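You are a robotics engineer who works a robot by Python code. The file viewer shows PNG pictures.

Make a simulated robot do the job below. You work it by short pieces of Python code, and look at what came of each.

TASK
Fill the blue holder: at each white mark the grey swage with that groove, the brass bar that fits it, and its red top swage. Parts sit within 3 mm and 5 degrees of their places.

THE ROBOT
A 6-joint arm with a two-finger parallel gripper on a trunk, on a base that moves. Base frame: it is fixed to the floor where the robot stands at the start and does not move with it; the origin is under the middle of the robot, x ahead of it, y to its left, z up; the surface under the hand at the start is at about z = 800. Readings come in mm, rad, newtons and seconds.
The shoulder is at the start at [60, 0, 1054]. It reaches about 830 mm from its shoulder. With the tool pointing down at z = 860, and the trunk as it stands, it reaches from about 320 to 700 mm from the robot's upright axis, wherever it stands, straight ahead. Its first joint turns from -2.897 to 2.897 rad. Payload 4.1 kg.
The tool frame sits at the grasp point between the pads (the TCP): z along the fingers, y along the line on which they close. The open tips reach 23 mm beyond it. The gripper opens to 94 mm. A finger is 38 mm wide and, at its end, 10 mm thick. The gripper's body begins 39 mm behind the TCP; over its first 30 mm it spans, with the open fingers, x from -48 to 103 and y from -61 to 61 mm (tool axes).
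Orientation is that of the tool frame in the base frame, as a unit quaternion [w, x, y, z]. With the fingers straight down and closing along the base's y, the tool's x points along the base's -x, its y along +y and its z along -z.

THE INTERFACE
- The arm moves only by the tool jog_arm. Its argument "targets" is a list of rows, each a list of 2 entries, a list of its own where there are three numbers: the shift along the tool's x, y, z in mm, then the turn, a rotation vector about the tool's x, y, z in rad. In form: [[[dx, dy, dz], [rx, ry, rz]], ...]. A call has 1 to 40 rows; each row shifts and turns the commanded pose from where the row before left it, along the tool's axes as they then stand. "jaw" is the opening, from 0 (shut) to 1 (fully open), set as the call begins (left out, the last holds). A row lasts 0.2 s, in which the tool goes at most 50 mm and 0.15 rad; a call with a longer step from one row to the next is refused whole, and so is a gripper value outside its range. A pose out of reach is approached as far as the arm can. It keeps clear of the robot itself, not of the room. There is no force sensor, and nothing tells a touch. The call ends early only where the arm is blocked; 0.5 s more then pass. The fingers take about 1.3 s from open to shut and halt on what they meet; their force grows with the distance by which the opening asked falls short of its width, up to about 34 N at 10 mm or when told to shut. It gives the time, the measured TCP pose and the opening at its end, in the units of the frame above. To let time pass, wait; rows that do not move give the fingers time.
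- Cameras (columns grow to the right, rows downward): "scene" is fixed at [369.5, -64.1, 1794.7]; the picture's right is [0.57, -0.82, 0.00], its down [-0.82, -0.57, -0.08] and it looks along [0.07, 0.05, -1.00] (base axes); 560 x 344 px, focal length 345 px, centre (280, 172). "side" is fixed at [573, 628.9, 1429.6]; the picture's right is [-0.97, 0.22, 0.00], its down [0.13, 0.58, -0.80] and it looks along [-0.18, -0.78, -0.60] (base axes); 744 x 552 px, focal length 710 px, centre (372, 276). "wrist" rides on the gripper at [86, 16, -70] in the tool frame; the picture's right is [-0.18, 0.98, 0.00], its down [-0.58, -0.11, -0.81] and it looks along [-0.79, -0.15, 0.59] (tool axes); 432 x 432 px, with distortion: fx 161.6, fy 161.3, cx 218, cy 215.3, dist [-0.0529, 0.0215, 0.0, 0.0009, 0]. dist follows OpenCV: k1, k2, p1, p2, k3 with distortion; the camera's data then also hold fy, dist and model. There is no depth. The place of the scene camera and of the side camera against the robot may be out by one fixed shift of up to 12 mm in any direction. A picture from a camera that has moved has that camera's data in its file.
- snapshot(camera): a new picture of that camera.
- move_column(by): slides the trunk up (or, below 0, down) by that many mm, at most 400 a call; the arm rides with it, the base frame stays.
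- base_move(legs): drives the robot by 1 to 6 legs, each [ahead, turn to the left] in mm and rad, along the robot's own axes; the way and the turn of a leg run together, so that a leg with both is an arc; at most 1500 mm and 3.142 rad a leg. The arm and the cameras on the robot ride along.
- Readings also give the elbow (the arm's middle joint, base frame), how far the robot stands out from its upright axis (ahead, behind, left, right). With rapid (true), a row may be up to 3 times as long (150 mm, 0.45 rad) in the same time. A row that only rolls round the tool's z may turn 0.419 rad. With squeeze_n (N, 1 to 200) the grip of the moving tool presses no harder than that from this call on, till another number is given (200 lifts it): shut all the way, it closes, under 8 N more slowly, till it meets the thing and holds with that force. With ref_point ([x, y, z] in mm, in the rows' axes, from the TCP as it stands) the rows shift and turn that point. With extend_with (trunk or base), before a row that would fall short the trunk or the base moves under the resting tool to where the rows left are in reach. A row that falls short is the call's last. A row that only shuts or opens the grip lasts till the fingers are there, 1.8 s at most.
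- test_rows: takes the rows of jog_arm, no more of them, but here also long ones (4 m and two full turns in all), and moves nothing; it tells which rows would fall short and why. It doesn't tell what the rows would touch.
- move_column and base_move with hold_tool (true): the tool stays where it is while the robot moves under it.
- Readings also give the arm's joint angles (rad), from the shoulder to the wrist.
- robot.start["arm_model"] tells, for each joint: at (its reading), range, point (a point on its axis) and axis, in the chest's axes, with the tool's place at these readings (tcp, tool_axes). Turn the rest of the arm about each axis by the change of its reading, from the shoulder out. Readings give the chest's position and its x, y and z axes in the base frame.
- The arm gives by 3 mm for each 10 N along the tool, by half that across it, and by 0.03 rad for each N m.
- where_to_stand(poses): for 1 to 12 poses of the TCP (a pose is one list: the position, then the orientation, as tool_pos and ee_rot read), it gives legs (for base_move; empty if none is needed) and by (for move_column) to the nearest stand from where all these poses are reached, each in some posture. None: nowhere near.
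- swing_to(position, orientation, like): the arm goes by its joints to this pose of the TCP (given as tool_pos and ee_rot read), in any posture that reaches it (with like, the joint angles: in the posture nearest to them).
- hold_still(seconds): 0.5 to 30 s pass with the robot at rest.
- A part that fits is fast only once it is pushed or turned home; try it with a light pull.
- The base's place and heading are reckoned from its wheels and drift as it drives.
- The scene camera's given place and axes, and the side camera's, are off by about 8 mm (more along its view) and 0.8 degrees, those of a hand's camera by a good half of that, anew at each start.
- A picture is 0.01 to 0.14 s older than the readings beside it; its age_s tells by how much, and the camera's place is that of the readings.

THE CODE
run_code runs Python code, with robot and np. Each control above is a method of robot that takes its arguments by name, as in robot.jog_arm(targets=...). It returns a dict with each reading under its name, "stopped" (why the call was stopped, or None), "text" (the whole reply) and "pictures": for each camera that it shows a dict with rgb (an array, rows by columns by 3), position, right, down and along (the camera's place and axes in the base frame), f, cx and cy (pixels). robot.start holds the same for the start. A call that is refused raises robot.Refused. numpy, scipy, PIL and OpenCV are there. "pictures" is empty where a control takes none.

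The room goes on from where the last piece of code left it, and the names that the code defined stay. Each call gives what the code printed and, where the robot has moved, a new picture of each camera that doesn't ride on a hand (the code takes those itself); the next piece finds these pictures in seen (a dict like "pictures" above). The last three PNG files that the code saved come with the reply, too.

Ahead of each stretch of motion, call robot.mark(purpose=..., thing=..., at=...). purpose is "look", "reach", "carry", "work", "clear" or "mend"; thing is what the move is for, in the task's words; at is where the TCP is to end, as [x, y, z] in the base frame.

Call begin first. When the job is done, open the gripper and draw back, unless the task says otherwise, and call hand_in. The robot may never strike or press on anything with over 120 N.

Request:
begin()

```text
The code runs in /workdir/runs/start0.
time: 0.0
tool_pos: [317.1, -268.7, 1155.1]
ee_rot: [0.0, -0.001, 1.0, 0.0]
grip_width: 94.1
joint angles: [0.806, -0.003, 0.0, 1.784, 0.0, 1.363, -0.806]
elbow: [85.5, -25.6, 1364.7]
trunk travel left (down, up): [-484.0, 106.0]
robot x, y, heading: [0.2, 1.1, 0.001]
stands out: [370.0, 255.0, 276.0, 330.0]
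chest position: [-0.7, -0.3, 1054.1]
chest axes: [[1.0, 0.0, 0.0], [0.0, 1.0, 0.0], [0.0, 0.0, 1.0]]
at 0 s; pictures: scene, side
```

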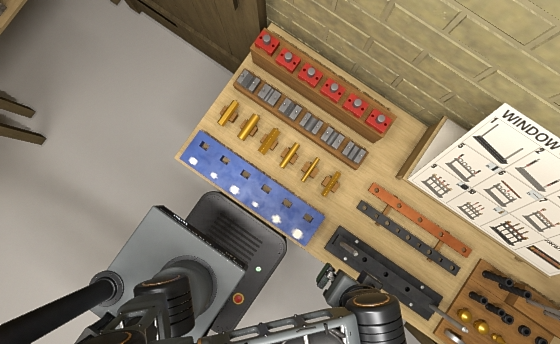

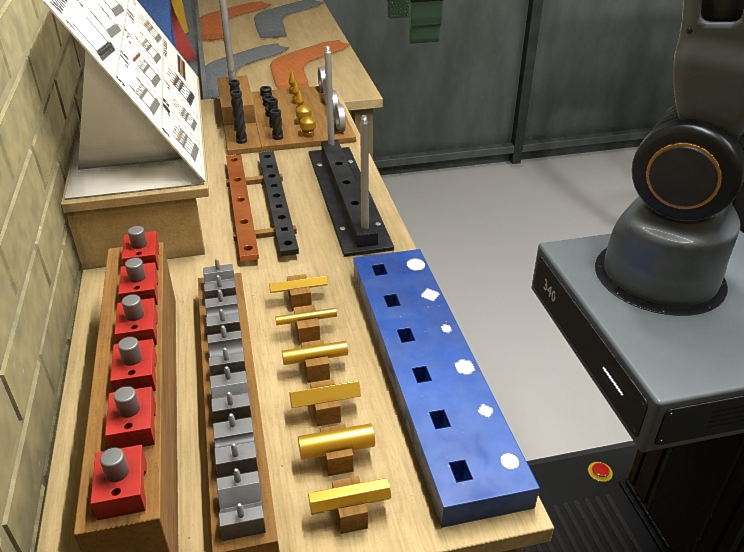

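```python
from PIL import Image
import cv2
print(robot.start.keys())
for k,v in robot.start.items():
    if k not in('pictures',): print(k, v)
for c,p in robot.start['pictures'].items():
    print(c,{k:v for k,v in p.items() if k!='rgb'})
def crop(rgb,x0,y0,x1,y1,s,name):
    im=Image.fromarray(np.asarray(rgb).astype(np.uint8)[y0:y1,x0:x1]); im=im.resize((im.width*s,im.height*s),Image.BICUBIC); im.save(name)
P0=robot.start['pictures']
crop(P0['scene']['rgb'],165,15,415,255,5,'a.png')
crop(P0['side']['rgb'],70,215,320,552,4,'b.png')
crop(P0['side']['rgb'],255,235,560,552,4,'c.png')
```

```text
dict_keys(['stopped', 'text', 'time', 'tool_pos', 'ee_rot', 'grip_width', 'joint angles', 'elbow', 'trunk travel left (down, up)', 'robot x, y, heading', 'stands out', 'chest position', 'chest axes', 'pictures', 'arm_model'])
stopped None
text time: 0.0
tool_pos: [317.1, -268.7, 1155.1]
ee_rot: [0.0, -0.001, 1.0, 0.0]
grip_width: 94.1
joint angles: [0.806, -0.003, 0.0, 1.784, 0.0, 1.363, -0.806]
elbow: [85.5, -25.6, 1364.7]
trunk travel left (down, up): [-484.0, 106.0]
robot x, y, heading: [0.2, 1.1, 0.001]
stands out: [370.0, 255.0, 276.0, 330.0]
chest position: [-0.7, -0.3, 1054.1]
chest axes: [[1.0, 0.0, 0.0], [0.0, 1.0, 0.0], [0.0, 0.0, 1.0]]
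time 0.0
tool_pos [317.1, -268.7, 1155.1]
ee_rot [0.0, -0.001, 1.0, 0.0]
grip_width 94.1
joint angles [0.806, -0.003, 0.0, 1.784, 0.0, 1.363, -0.806]
elbow [85.5, -25.6, 1364.7]
trunk travel left (down, up) [-484.0, 106.0]
robot x, y, heading [0.2, 1.1, 0.001]
stands out [370.0, 255.0, 276.0, 330.0]
chest position [-0.7, -0.3, 1054.1]
chest axes [[1.0, 0.0, 0.0], [0.0, 1.0, 0.0], [0.0, 0.0, 1.0]]
arm_model {'at': [0.80721, -0.00401, 0.0, 1.7832, -0.00017, 1.3624, -0.80704], 'range': [[-2.86234, 2.86234], [-1.46608, 2.05949], [0.0, 0.0], [0.03491, 2.56563], [-2.86234, 2.86234], [-2.00713, 2.00713], [-3.00197, 3.00197]], 'point': [[60.0, 0.0, -160.8], [60.0, 0.0, 0.1], [59.8, 0.3, 93.7], [84.2, -25.3, 312.4], [162.3, -106.9, 325.5], [317.3, -268.8, 278.1], [317.3, -268.8, 208.1]], 'axis': [[0.0, 0.0, -1.0], [0.7224, 0.6915, 0.0], [0.0, 0.0, 0.0], [0.7224, 0.6915, 0.0], [0.6765, -0.7067, -0.207], [0.7223, 0.6915, -0.0001], [-0.0002, 0.0, -1.0]], 'slides': [False, False, False, False, False, False, False], 'tcp': [317.3, -268.8, 101.1], 'tool_axes': [[-1.0, 0.0001, 0.0002], [0.0001, 1.0, 0.0], [-0.0002, 0.0, -1.0]]}
scene {'position': array([ 369.5,  -64.1, 1794.7]), 'right': array([ 0.5719, -0.8203,  0.    ]), 'down': array([-0.8175, -0.57  , -0.0829]), 'along': array([ 0.068 ,  0.0474, -0.9966]), 'f': 345.2, 'cx': 280.0, 'cy': 172.0, 'age_s': 0.03}
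wrist {'position': array([ 229.8, -252.8, 1224.2]), 'right': array([ 1.848e-01,  9.828e-01, -7.000e-04]), 'down': array([ 0.5822, -0.1088,  0.8057]), 'along': array([ 0.7918, -0.1493, -0.5922]), 'f': 161.6, 'cx': 218.0, 'cy': 215.3, 'fy': 161.3, 'dist': array([-0.0529,  0.0215,  0.    ,  0.0009,  0.    ]), 'model': 'radial', 'age_s': 0.017}
side {'position': array([ 573. ,  628.9, 1429.6]), 'right': array([-0.9747,  0.2236,  0.    ]), 'down': array([ 0.1333,  0.5808, -0.8031]), 'along': array([-0.1796, -0.7828, -0.5958]), 'f': 709.5, 'cx': 372.0, 'cy': 276.0, 'age_s': 0.044}
at 0 s; pictures: a.png, b.png, c.png
```

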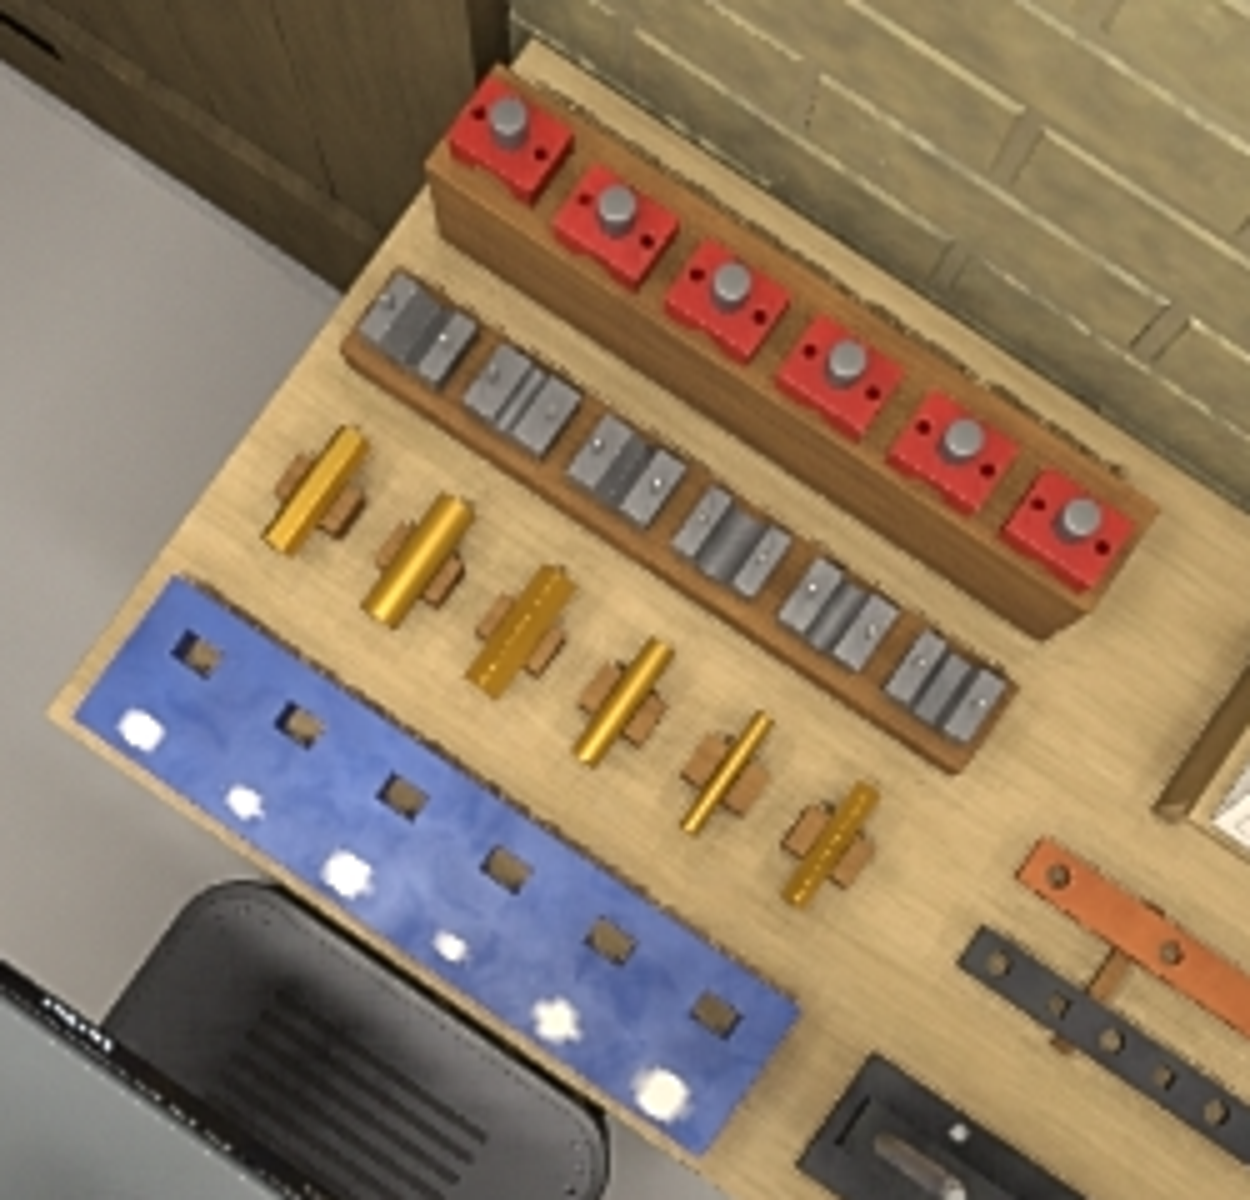

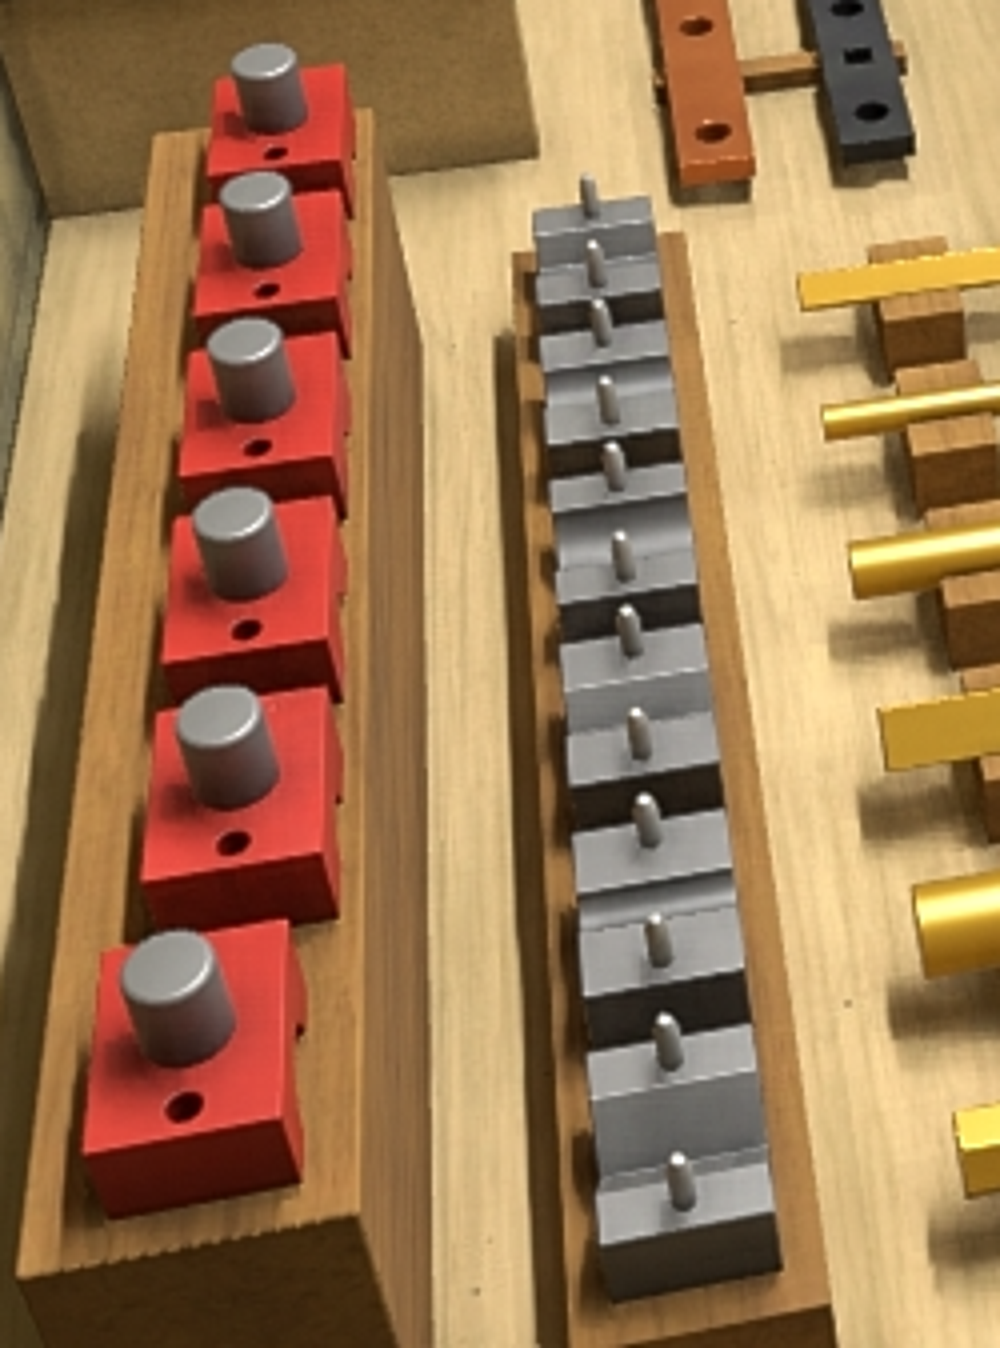

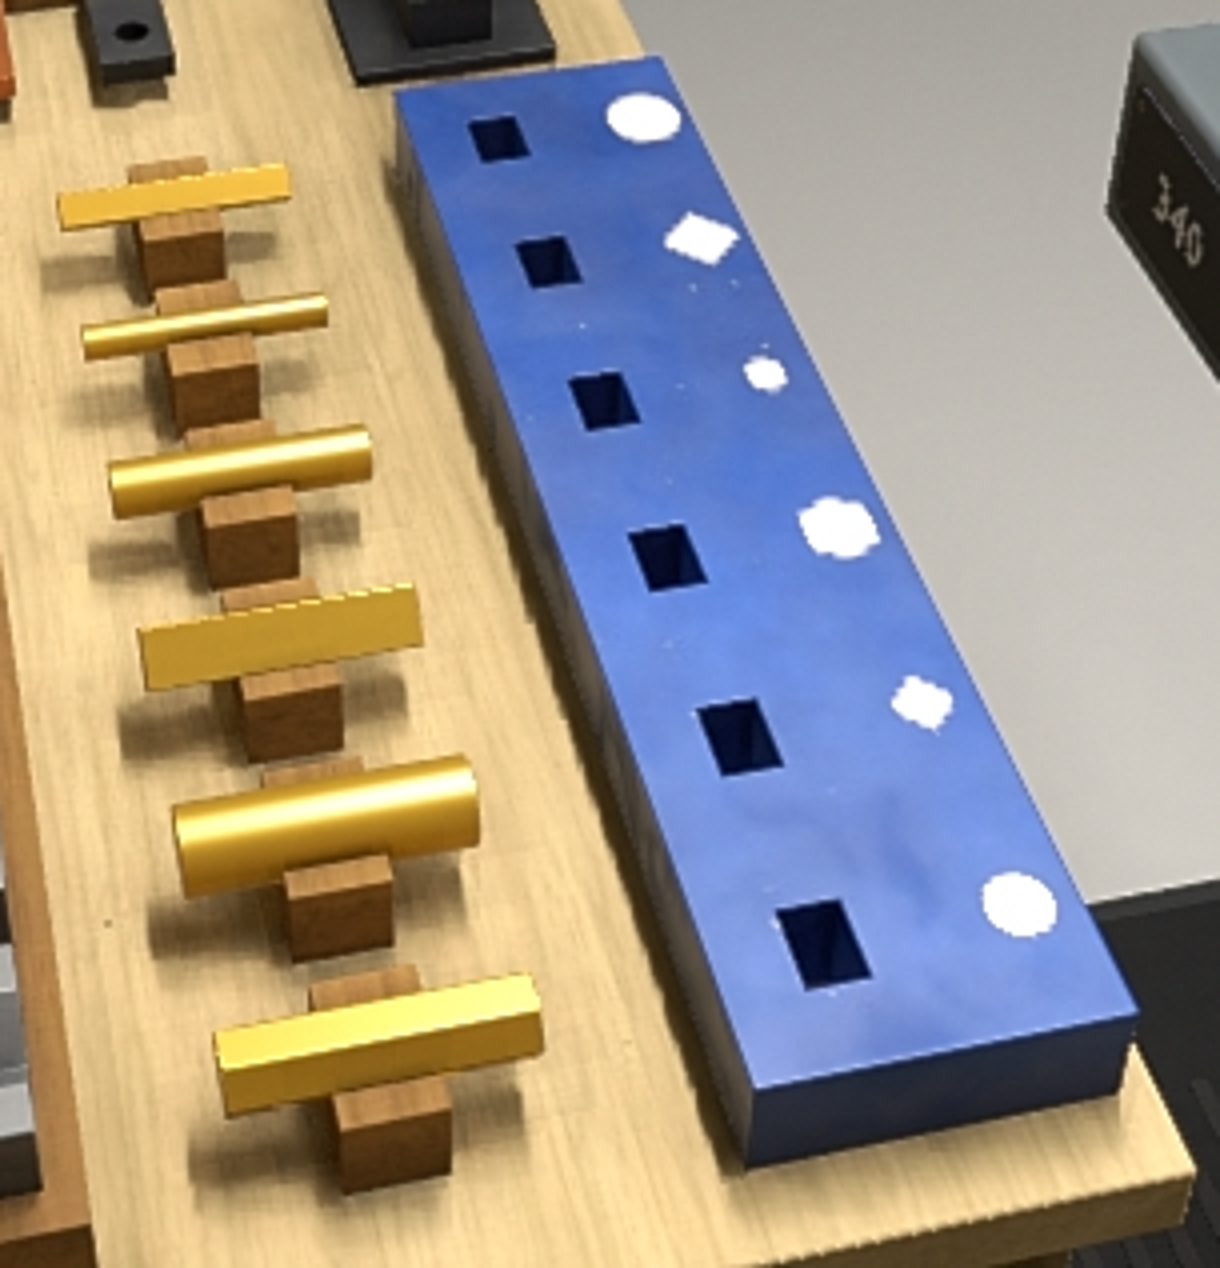

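```python
def snap(c,n=1):
    ims=[]
    for i in range(n):
        r=robot.snapshot(camera=c); p=r['pictures'][c]; ims.append(np.asarray(p['rgb']).astype(np.float32))
    p=dict(p); p['rgb']=np.mean(ims,0); p['r']=r
    return p
S0=snap('scene',4); D0=snap('side',4); W0=snap('wrist',4)
print(W0['r']['text'])
crop(W0['rgb'],0,0,432,432,3,'a.png')
crop(D0['rgb'],0,0,744,552,2,'b.png')
crop(S0['rgb'],0,0,560,344,3,'c.png')
```

```text
taken
at 0 s; pictures: a.png, b.png, c.png
```

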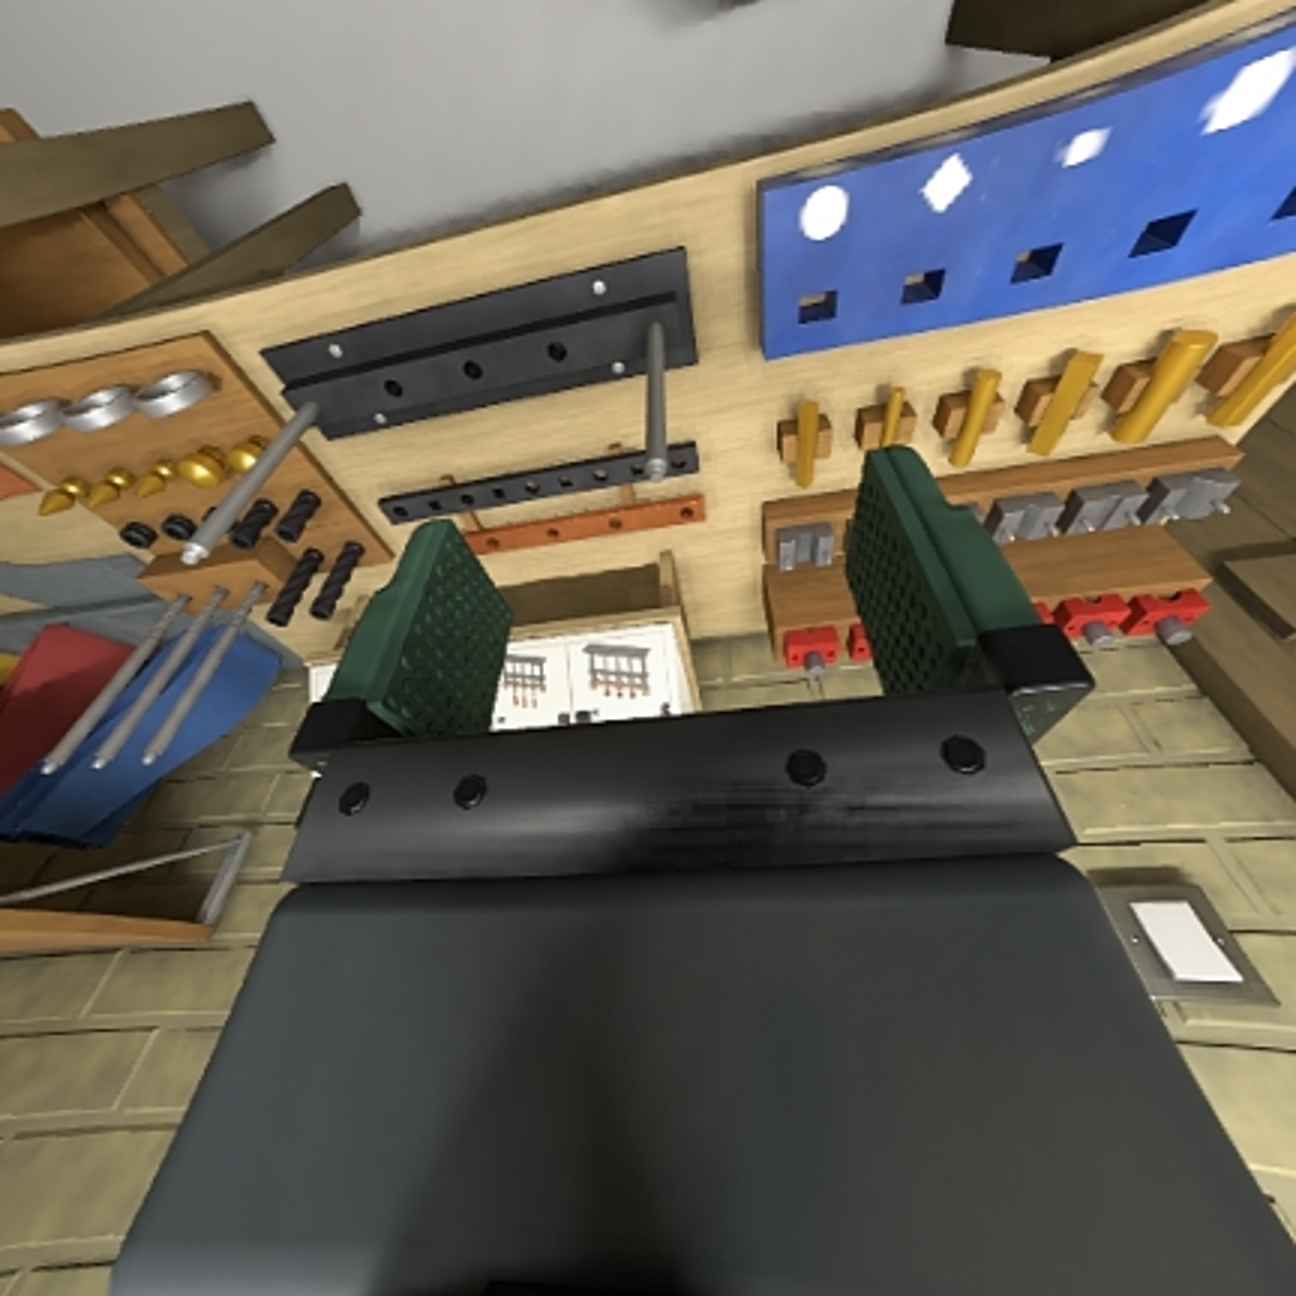

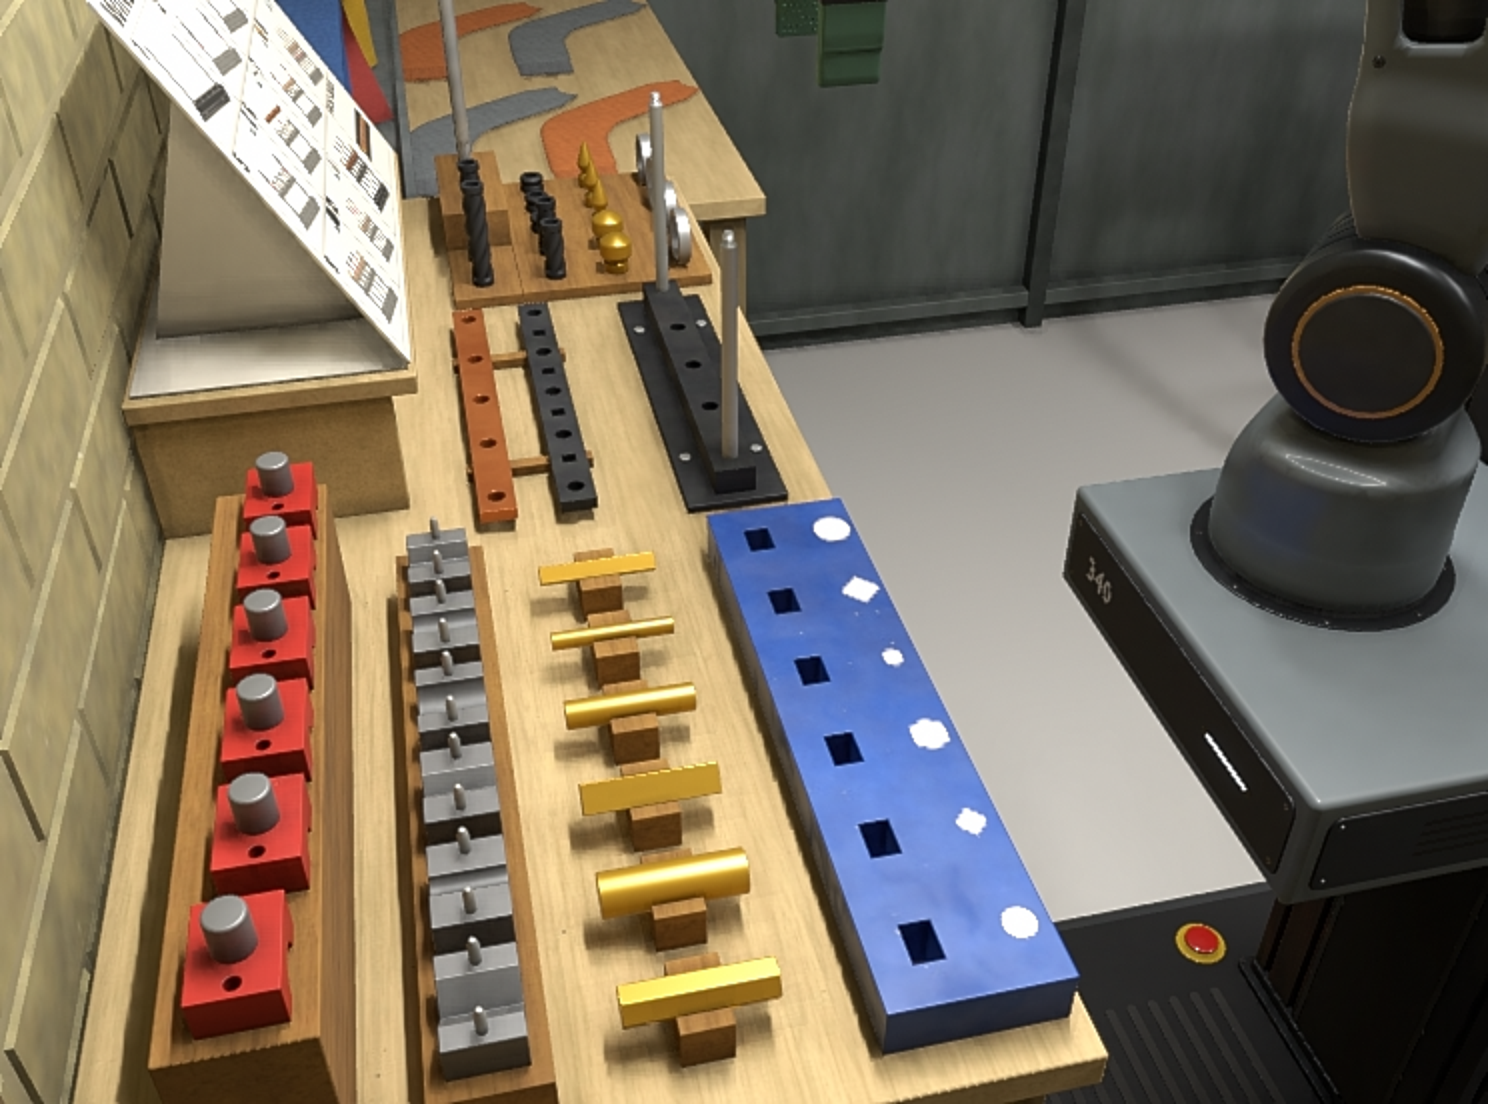

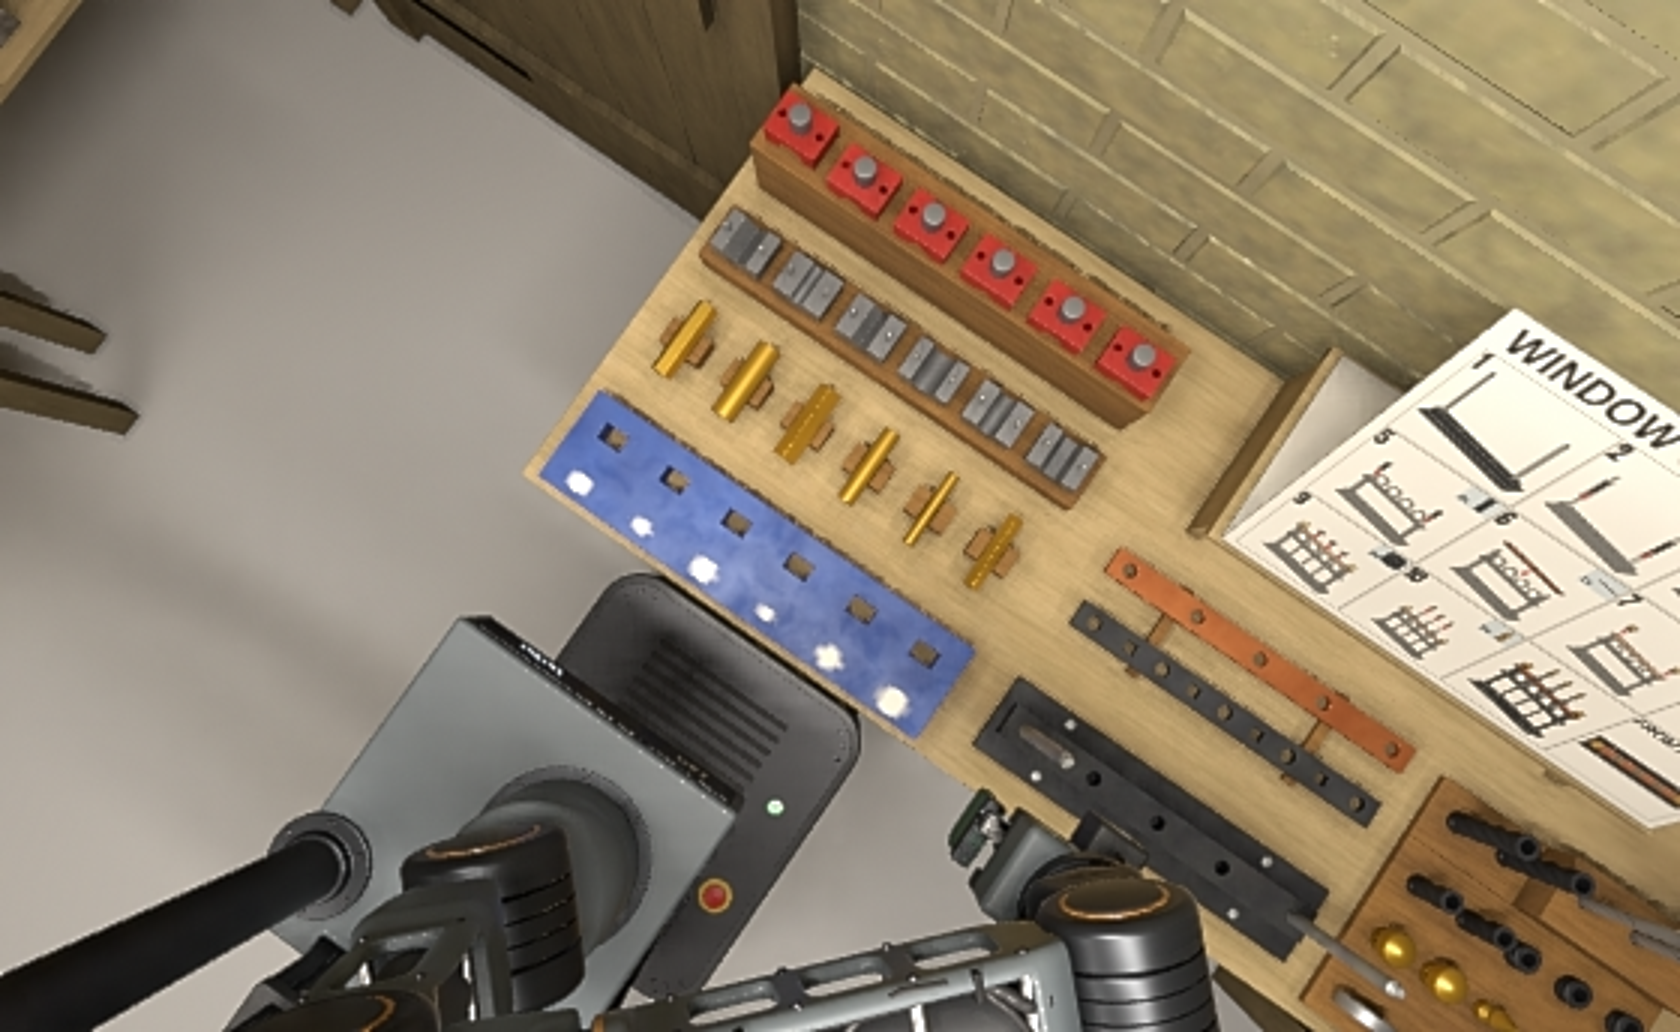

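```python
from scipy.spatial.transform import Rotation as Rot
from scipy.optimize import least_squares
np.set_printoptions(precision=2,suppress=True,linewidth=160)
def camR(p): 
    return np.array([p['right'],p['down'],p['along']],float).T
def ray(p,u,v):
    if 'dist' in p:
        K=np.array([[p['f'],0,p['cx']],[0,p['fy'],p['cy']],[0,0,1.]])
        x,y=cv2.undistortPointsIter(np.array([[[u,v]]],float),K,np.array(p['dist'],float),None,None,(3,100,1e-10))[0,0]
    else: x,y=(u-p['cx'])/p['f'],(v-p['cy'])/p['f']
    d=camR(p)@np.array([x,y,1.]); return np.array(p['position'],float),d/np.linalg.norm(d)
def proj(p,X):
    X=np.atleast_2d(np.array(X,float)); c=(X-p['position'])@camR(p)
    x=c[:,0]/c[:,2]; y=c[:,1]/c[:,2]
    if 'dist' in p:
        k1,k2,p1,p2,k3=p['dist']; r2=x*x+y*y; f=1+k1*r2+k2*r2**2+k3*r2**3
        x,y=x*f+2*p1*x*y+p2*(r2+2*x*x), y*f+p1*(r2+2*y*y)+2*p2*x*y
        return np.c_[p['f']*x+p['cx'],p['fy']*y+p['cy']]
    return np.c_[p['f']*x+p['cx'],p['f']*y+p['cy']]
def onz(p,u,v,z):
    o,d=ray(p,u,v); return o+d*(z-o[2])/d[2]
def tri(obs):
    A=np.zeros((3,3));b=np.zeros(3);rs=[]
    for p,u,v in obs:
        o,d=ray(p,u,v); M=np.eye(3)-np.outer(d,d); A+=M;b+=M@o; rs.append((o,M))
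    X=np.linalg.solve(A,b); return X,[round(float(np.linalg.norm(M@(X-o))),1) for o,M in rs]
sc=lambda x,y:(S0,165+x/5-.5,15+y/5-.5)
sb=lambda x,y:(D0,70+x/4-.5,215+y/4-.5)
sd=lambda x,y:(D0,255+x/4-.5,235+y/4-.5)
wr=lambda x,y:(W0,x/3-.5,y/3-.5)
print('holes')
for a,b in zip([(198,654),(300,724),(402,797),(505,869),(610,941),(715,1015)],[(824,944),(739,737),(668,557),(604,401),(549,262),(498,138)]): print(*tri([sc(*a),sd(*b)]))
print('marks')
for a,b in zip([(141,731),(244,802),(347,874),(450,946),(556,1020),(662,1094)],[(1019,904),(923,703),(839,527),(766,374),(701,238),(643,118)]): print(*tri([sc(*a),sd(*b)]))
print('knobs')
for a,b in zip([(509,114),(616,202),(731,282),(847,358),(964,437),(1081,516)],[(170,968),(220,716),(233,514),(245,341),(256,191),(265,63)]): print(*tri([sc(*a),sb(*b)]))
print('holder corners')
for a,b in zip([(175,577),(75,716),(800,1010),(700,1152)],[(752,1089),(1137,1013),(394,93),(660,57)]): print(*tri([sc(*a),sd(*b)]))
print('pins')
for a,b in zip([(391,298),(443,338),(493,375),(551,410),(597,443),(657,483),(704,518),(763,556),(817,587),(873,631),(922,662),(982,702)],[(680,1155),(666,1016),(656,916),(645,796),(637,710),(627,607),(621,534),(611,444),(606,378),(598,301),(594,242),(587,176)]): print(*tri([sc(*a),sb(*b)]))
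print('wrist')
for a,b in zip([(817,307),(923,287),(1037,263),(1162,234)],[(498,138),(549,262),(604,401),(668,557)]): print(*tri([wr(*a),sd(*b)]))
```

```text
holes
[377.87 197.57 837.66] [3.2, 3.2]
[378.65 127.38 839.45] [3.4, 3.4]
[378.23  56.97 840.64] [3.8, 3.8]
[378.55 -12.89 841.63] [4.1, 4.1]
[378.91 -82.88 842.92] [3.8, 3.8]
[ 379.12 -153.03  844.06] [4.3, 4.3]
marks
[324.77 197.65 838.87] [3.4, 3.4]
[325.36 127.26 840.04] [3.3, 3.3]
[325.82  57.03 841.68] [3.5, 3.5]
[326.24 -12.48 843.14] [3.6, 3.6]
[326.49 -83.24 843.71] [3.6, 3.6]
[ 326.83 -153.46  844.16] [3.7, 3.7]
knobs
[694.38 200.94 949.75] [5.3, 5.3]
[687.13 129.54 951.37] [5.5, 5.5]
[686.84  58.37 951.09] [6.1, 6.1]
[686.99 -11.63 952.15] [5.7, 5.7]
[686.75 -82.22 952.63] [5.7, 5.7]
[ 686.8  -152.27  952.36] [5.7, 5.7]
holder corners
[407.15 234.02 835.92] [4.5, 4.5]
[309.05 234.01 836.43] [2.1, 2.1]
[ 408.39 -189.85  842.61] [4.7, 4.7]
[ 311.99 -187.65  845.3 ] [2.6, 2.6]
pins
[598.24 216.26 876.64] [4.1, 4.1]
[596.93 179.07 879.54] [5.5, 5.5]
[596.82 145.53 876.58] [6.0, 6.0]
[597.35 107.9  879.91] [5.2, 5.2]
[596.98  76.97 880.05] [5.6, 5.6]
[597.13  37.71 880.98] [5.6, 5.6]
[596.55   6.06 879.82] [6.0, 6.0]
[596.99 -31.86 881.98] [5.9, 5.9]
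[598.23 -64.93 881.25] [4.4, 4.4]
[ 597.04 -103.15  881.65] [5.8, 5.8]
[ 597.19 -133.85  882.75] [5.2, 5.2]
[ 597.56 -172.09  882.64] [5.1, 5.1]
wrist
[ 377.47 -165.93  833.77] [3.0, 3.0]
[377.4  -94.57 833.03] [2.3, 2.3]
[377.35 -23.09 832.19] [2.4, 2.4]
[377.22  47.63 831.25] [1.8, 1.8]
at 0 s; pictures: none, as the robot has not moved
```

```python
def Ryaw(deg): # tool down; yaw 0 = start orientation
    return Rot.from_euler('z',deg,degrees=True).as_matrix()@np.diag([-1.,1,-1])
def quat(R):
    x,y,z,w=Rot.from_matrix(R).as_quat(); return [float(w),float(x),float(y),float(z)]
def Rq(q): return Rot.from_quat([q[1],q[2],q[3],q[0]]).as_matrix()
p0=np.array(robot.start['tool_pos']); R0=Ryaw(0)
def row(pa,Ra,pb,Rb): return [[float(v) for v in Ra.T@(np.array(pb)-pa)],[float(v) for v in Rot.from_matrix(Ra.T@Rb).as_rotvec()]]
for tgt in [(694,195,930),(694,195,980),(687,-165,930),(687,125,930),(660,195,930),(660,195,990),(378,-20,860),(345,-20,860),(345,-20,980),(378,-20,980)]:
    mid=np.array([480,0,1050.])
    r=robot.test_rows(targets=[row(p0,R0,mid,Ryaw(-90)),row(mid,Ryaw(-90),tgt,Ryaw(-90))])
    print(tgt,r['text'])
q=quat(Ryaw(-90))
r=robot.where_to_stand(poses=[[694,195,930]+q,[694,195,985]+q,[687,-165,930]+q,[378,-20,860]+q,[378,-20,980]+q]); print(r['text'])
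```

```text
(694, 195, 930) would fall short: row 2 (row 2: the arm is stretched; short by 14.0 mm and 0.0 rad; no clear posture reaches the last pose from here; it does with the base 100.0 mm ahead and 0.0 to the left; it does with the tool turned by [0.367, -0.367, 0.0] rad about the base axes; with extend_with the robot looks for a place from which the rows are in reach)
(694, 195, 980) would fall short: row 2 (row 2: the arm is stretched; short by 21.0 mm and 0.0 rad; no clear posture reaches the last pose from here; it does with the base 100.0 mm ahead and 0.0 to the left; it does with the tool turned by [0.367, -0.367, 0.0] rad about the base axes; with extend_with the robot looks for a place from which the rows are in reach)
(687, -165, 930) every row is in reach
(687, 125, 930) every row is in reach
(660, 195, 930) every row is in reach
(660, 195, 990) every row is in reach
(378, -20, 860) every row is in reach
(345, -20, 860) every row is in reach
(345, -20, 980) every row is in reach
(378, -20, 980) every row is in reach
legs: [[75.0, 0.0], [0.0, 0.524]]
by: 0.0
at 0 s; pictures: scene, side
```

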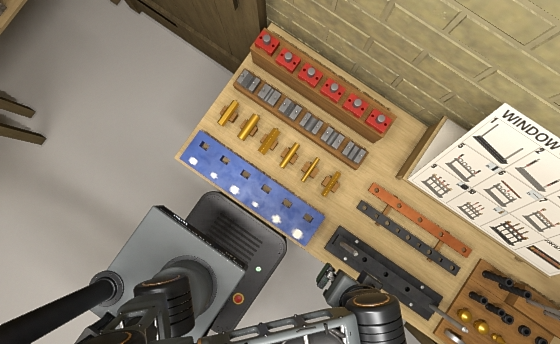

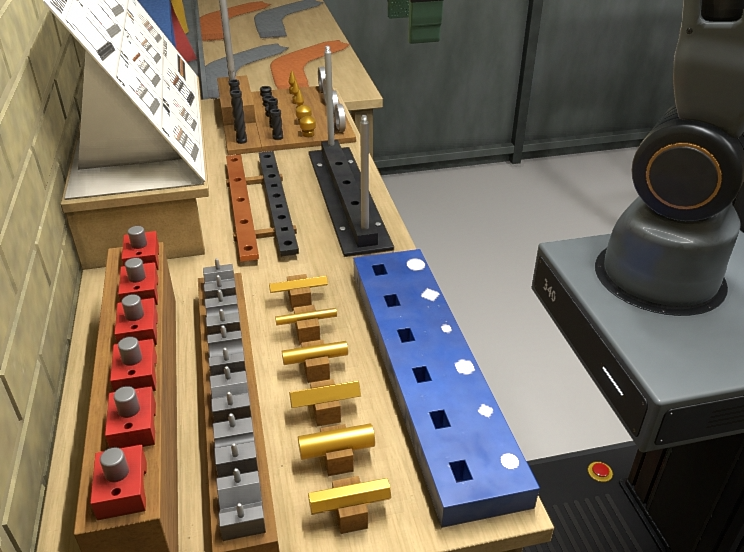

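```python
print('estop',tri([(S0,714/3,895/3),(D0,600,471)]))
z=tri([(S0,714/3,895/3),(D0,600,471)])[0][2]
for uv in [(700,600),(800,670),(850,712)]: print('base front',onz(S0,uv[0]/3,uv[1]/3,z-30))
print('trunk corner',tri([(S0,462/3,620/3),(D0,1312/2,808/2)]),tri([(S0,735/3,812/3),(D0,1078/2,487/2)]))
print('table corner',tri([sc(48,712),sd(1195,1165)]))
print('table back',onz(S0,*sc(530,40)[1:],800),onz(S0,*sc(1240,500)[1:],800))
print('red rack corners',tri([sc(427,163),sb(362,1216)]),tri([sc(497,64),sb(20,1278)]),tri([sc(1090,605),sb(373,110)]),tri([sc(1158,512),sb(154,134)]))
print('grey rack corners',tri([sc(955,770),sb(684,233)]),tri([sc(1018,685),sb(513,254)]))
print('pole',tri([(S0,1066/3,762/3),(D0,729/2,236/2)]),tri([(W0,655/3,468/3),(D0,729/2,236/2)]))
crop(W0['rgb'],240,160,432,240,7,'a.png')
crop(S0['rgb'],245,20,400,145,8,'b.png')
crop(S0['rgb'],300,240,460,344,7,'c.png')
```

```text
estop (array([ -77.11, -155.69,  267.33]), [0.7, 0.7])
base front [252.12 109.84 237.33]
base front [252.72 -72.87 237.33]
base front [ 244.58 -169.33  237.33]
trunk corner (array([169.81, 196.87, 885.43]), [2.1, 2.1]) (array([174.49, -93.34, 895.93]), [2.1, 2.1])
table corner (array([299.6 , 258.32, 804.29]), [1.7, 1.7])
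table back [790.19 263.95 800.  ] [ 798.32 -238.71  800.  ]
red rack corners (array([663.84, 235.91, 902.4 ]), [4.4, 4.4]) (array([731.37, 236.79, 903.8 ]), [5.8, 5.8]) (array([ 663.89, -186.36,  909.83]), [3.8, 3.8]) (array([ 729.91, -188.91,  907.63]), [7.3, 7.3])
grey rack corners (array([ 567.69, -185.64,  844.4 ]), [6.0, 6.0]) (array([ 626.74, -187.82,  843.49]), [5.3, 5.3])
pole (array([ 372.92, -268.96, 1019.44]), [4.6, 4.6]) (array([ 371.7 , -280.27, 1012.09]), [4.2, 4.2])
at 0 s; pictures: a.png, b.png, c.png
```

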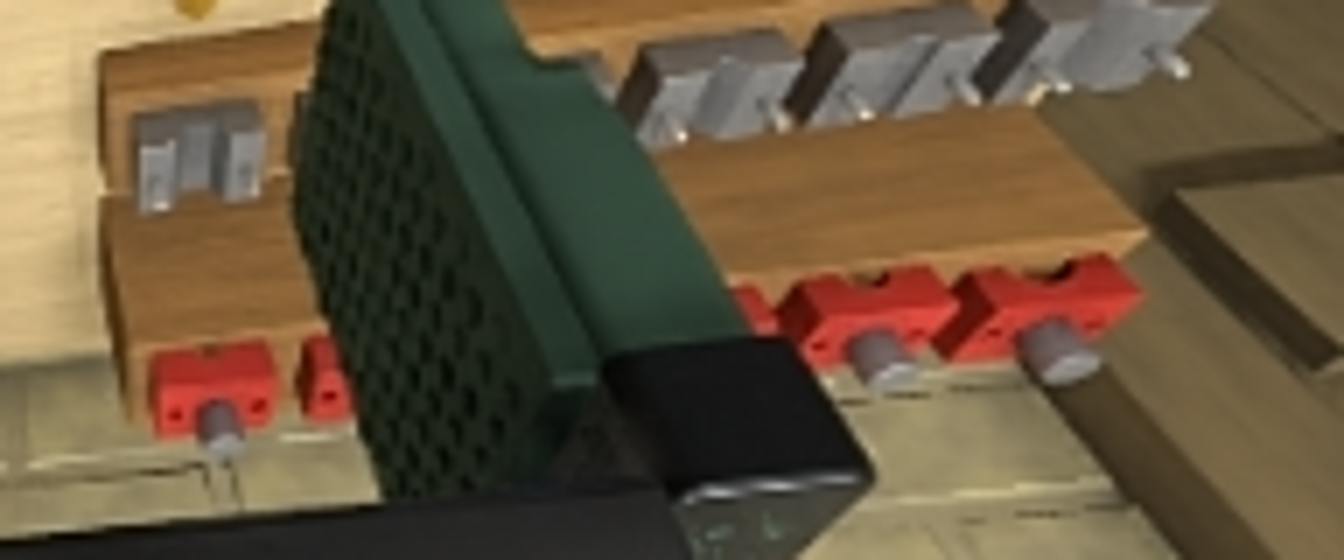

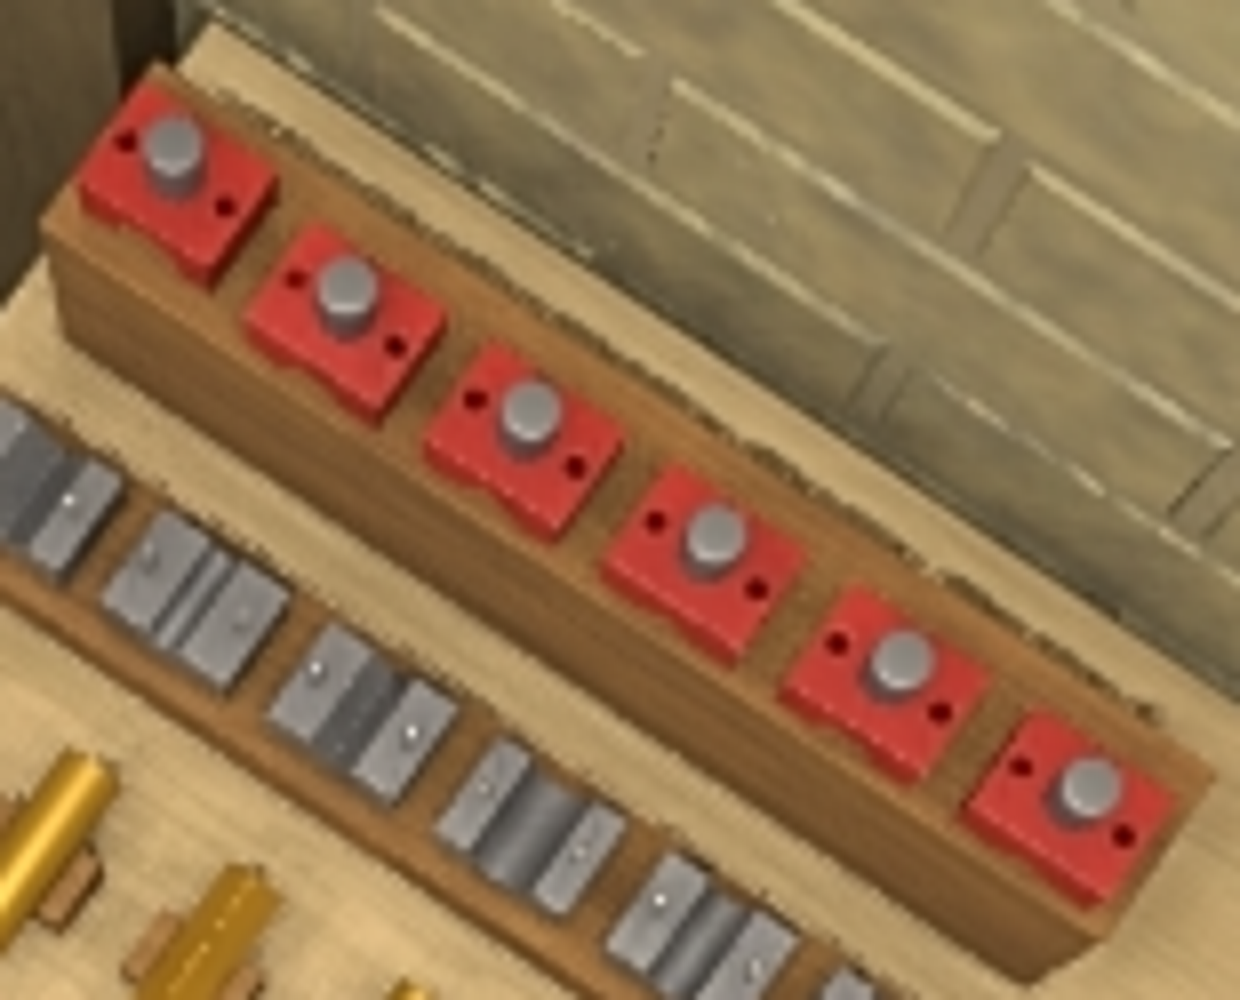

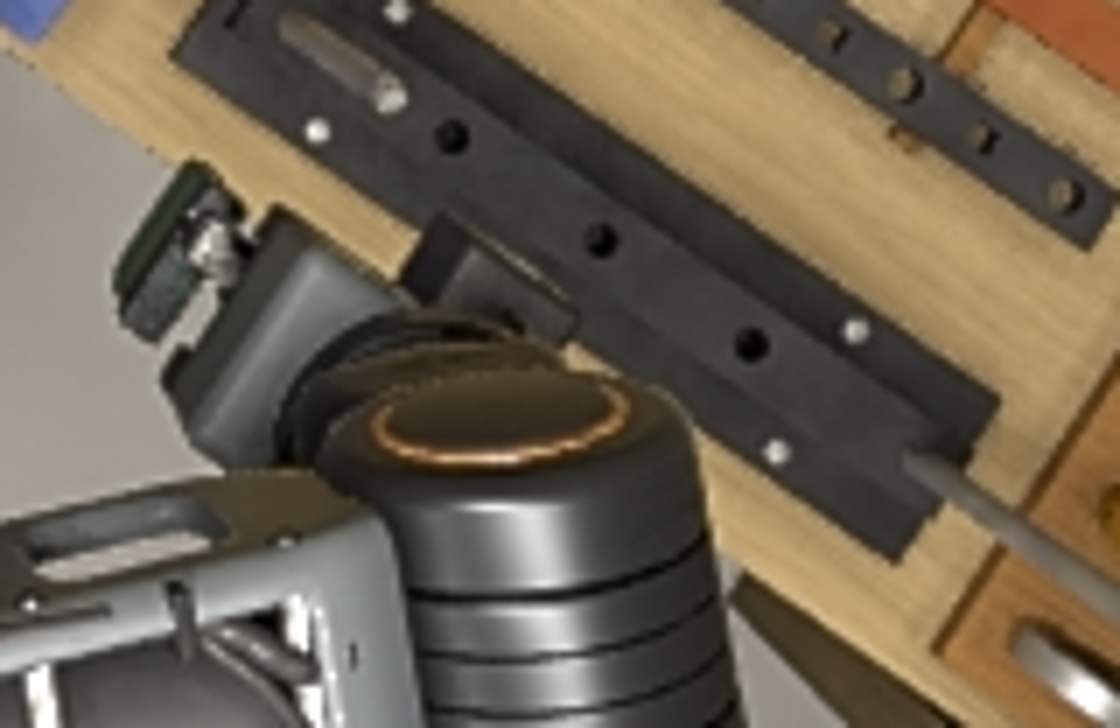

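```python
robot.mark(purpose="reach",thing="grey swages (step closer so all parts are in reach)",at=[347,-269,1155])
r=robot.base_move(legs=[[30,0]]); print(r['text'])
LAST=r
W1=snap('wrist',4); 
print(W1['r'].keys(), {k:v for k,v in W1.items() if k not in('rgb','r')})
```

```text
time: 0.9
tool_pos: [345.1, -269.0, 1155.5]
ee_rot: [0.0, -0.001, 1.0, 0.0]
grip_width: 94.1
joint angles: [0.806, -0.003, 0.0, 1.784, 0.0, 1.363, -0.806]
elbow: [113.2, -24.9, 1367.6]
trunk travel left (down, up): [-484.0, 106.0]
robot x, y, heading: [27.6, 0.9, -0.001]
stands out: [369.0, 255.0, 276.0, 330.0]
chest position: [28.7, -0.8, 1054.4]
chest axes: [[1.0, -0.0004, 0.0012], [0.0004, 1.0, 0.0], [-0.0012, 0.0, 1.0]]
dict_keys(['stopped', 'text', 'taken', 'pictures']) {'position': array([ 258.8, -252.5, 1225.8]), 'right': array([ 0.18,  0.98, -0.  ]), 'down': array([ 0.58, -0.11,  0.81]), 'along': array([ 0.79, -0.15, -0.59]), 'f': 161.6, 'cx': 218.0, 'cy': 215.3, 'fy': 161.3, 'dist': array([-0.05,  0.02,  0.  ,  0.  ,  0.  ]), 'model': 'radial', 'age_s': 0.034}
at 1 s; pictures: scene, side
```

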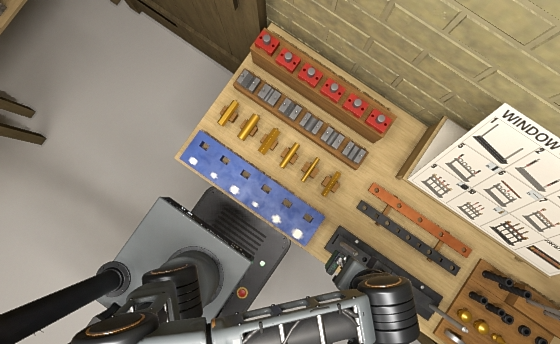

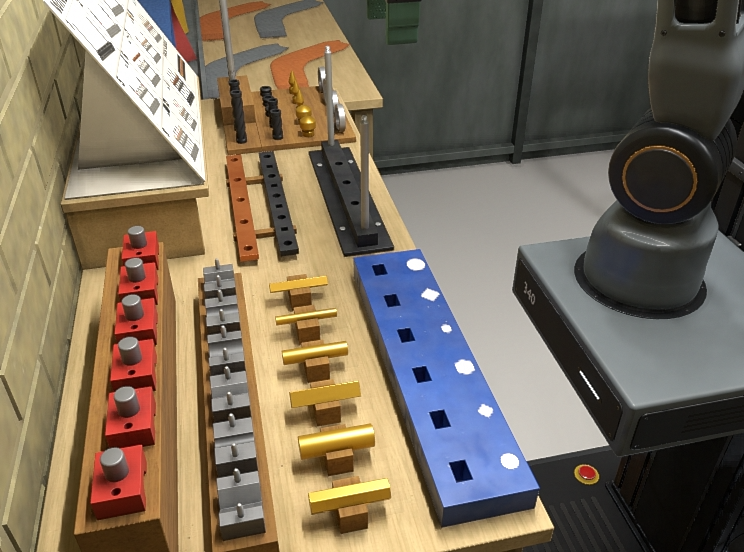

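```python
from scipy.spatial.transform import Slerp
CMD={'p':np.array([345.1,-269.0,1155.3]),'R':Ryaw(0)}
LOG=[]
def plan(wps,vmax=45.,wmax=0.14,blend=25.,acc=22.,vend=None):
    # wps: list of (pos,R); returns list of poses, one per 0.2 s row, on a rounded path
    P=[CMD['p']]+[np.array(w[0],float) for w in wps]; Rs=[CMD['R']]+[w[1] for w in wps]
    n=len(P)-1
    L=[max(np.linalg.norm(P[i+1]-P[i]),np.linalg.norm(Rot.from_matrix(Rs[i].T@Rs[i+1]).as_rotvec())*vmax/wmax,1e-3) for i in range(n)]
    S=np.r_[0,np.cumsum(L)]
    sl=Slerp(S,Rot.from_matrix(np.array(Rs)))
    PA=np.array(P)
    lin=lambda s:np.array([np.interp(s,S,PA[:,k]) for k in range(3)])
    def pos(s):
        for i in range(1,n):
            b=min(blend,L[i-1]/2,L[i]/2)
            if abs(s-S[i])<b:
                t=(s-S[i]+b)/(2*b); return (1-t)**2*lin(S[i]-b)+2*t*(1-t)*PA[i]+t*t*lin(S[i]+b)
        return lin(s)
    T=S[-1]
    for N in range(1,200):
        v=np.array([min(vmax,acc*(k+0.6),acc*(N-k-0.4)) for k in range(N)])
        if v.sum()>=T: break
    ss=np.minimum(np.cumsum(v)*T/v.sum(),T)
    return [(pos(s),sl([s])[0].as_matrix()) for s in ss]
def send(poses,jaw=None,hold=0,**kw):
    global LAST
    rows=[];p,R=CMD['p'],CMD['R']
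    for q,Q in poses: rows.append(row(p,R,q,Q)); p,R=np.array(q,float),Q
    rows+= [[[0,0,0],[0,0,0]]]*hold
    if jaw is not None: kw['jaw']=float(jaw)
    r=robot.jog_arm(targets=rows,**kw); LAST=r
    CMD['p'],CMD['R']=p,R
    e=np.array(r['tool_pos'])-p; er=Rot.from_matrix(Rq(r['ee_rot'])@R.T).as_rotvec()
    LOG.append((p.copy(),R.copy(),r))
    print('t',r['time'],'cmd',p,'meas',r['tool_pos'],'err',e,'rot err(mrad)',er*1e3,'grip',r['grip_width'],'stopped',r['stopped'],'chest',r['chest position'])
    return r
def go(wps,jaw=None,hold=0,kw={},**k): return send(plan(wps,**k),jaw,hold,**kw)
WS=[]
def look(n=3):
    w=snap('wrist',n); w['tp']=np.array(LAST['tool_pos']); w['tq']=np.array(LAST['ee_rot']); w['cmd']=(CMD['p'].copy(),CMD['R'].copy()); w['grip']=LAST['grip_width']; w['j']=LAST['joint angles']; WS.append(w); return w
W1['tp']=np.array(LAST['tool_pos']);W1['tq']=np.array(LAST['ee_rot']);W1['cmd']=(CMD['p'].copy(),CMD['R'].copy());W1['grip']=94.1;W1['j']=LAST['joint angles'];WS.append(W1)
robot.mark(purpose="reach",thing="grey swage with the small V groove",at=[597,50,868])
r=go([((410,-150,1110),Ryaw(-4)),((470,-10,1010),Ryaw(-10))])
print(r['text'])
w=look(); crop(w['rgb'],0,0,432,260,3,'a.png')
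```

```text
t 3.2 cmd [ 470.  -10. 1010.] meas [471.1, -8.2, 1010.1] err [1.1 1.8 0.1] rot err(mrad) [2.17 1.82 4.26] grip 94.1 stopped None chest [30.3, 0.8, 1054.9]
time: 3.2
tool_pos: [471.1, -8.2, 1010.1]
ee_rot: [-0.001, 0.085, 0.996, 0.001]
grip_width: 94.1
joint angles: [0.024, 0.168, 0.0, 2.032, 0.002, 0.946, 0.145]
elbow: [176.6, -4.1, 1356.3]
joints allow a turn about the tool's z of: [2.793, -3.142]
trunk travel left (down, up): [-484.0, 106.0]
robot x, y, heading: [27.7, 0.9, -0.001]
stands out: [491.0, 255.0, 276.0, 268.0]
chest position: [30.3, 0.8, 1054.9]
chest axes: [[1.0, -0.0003, 0.0], [0.0003, 1.0, -0.0001], [0.0, 0.0001, 1.0]]
at 3 s; pictures: scene, side, a.png
```

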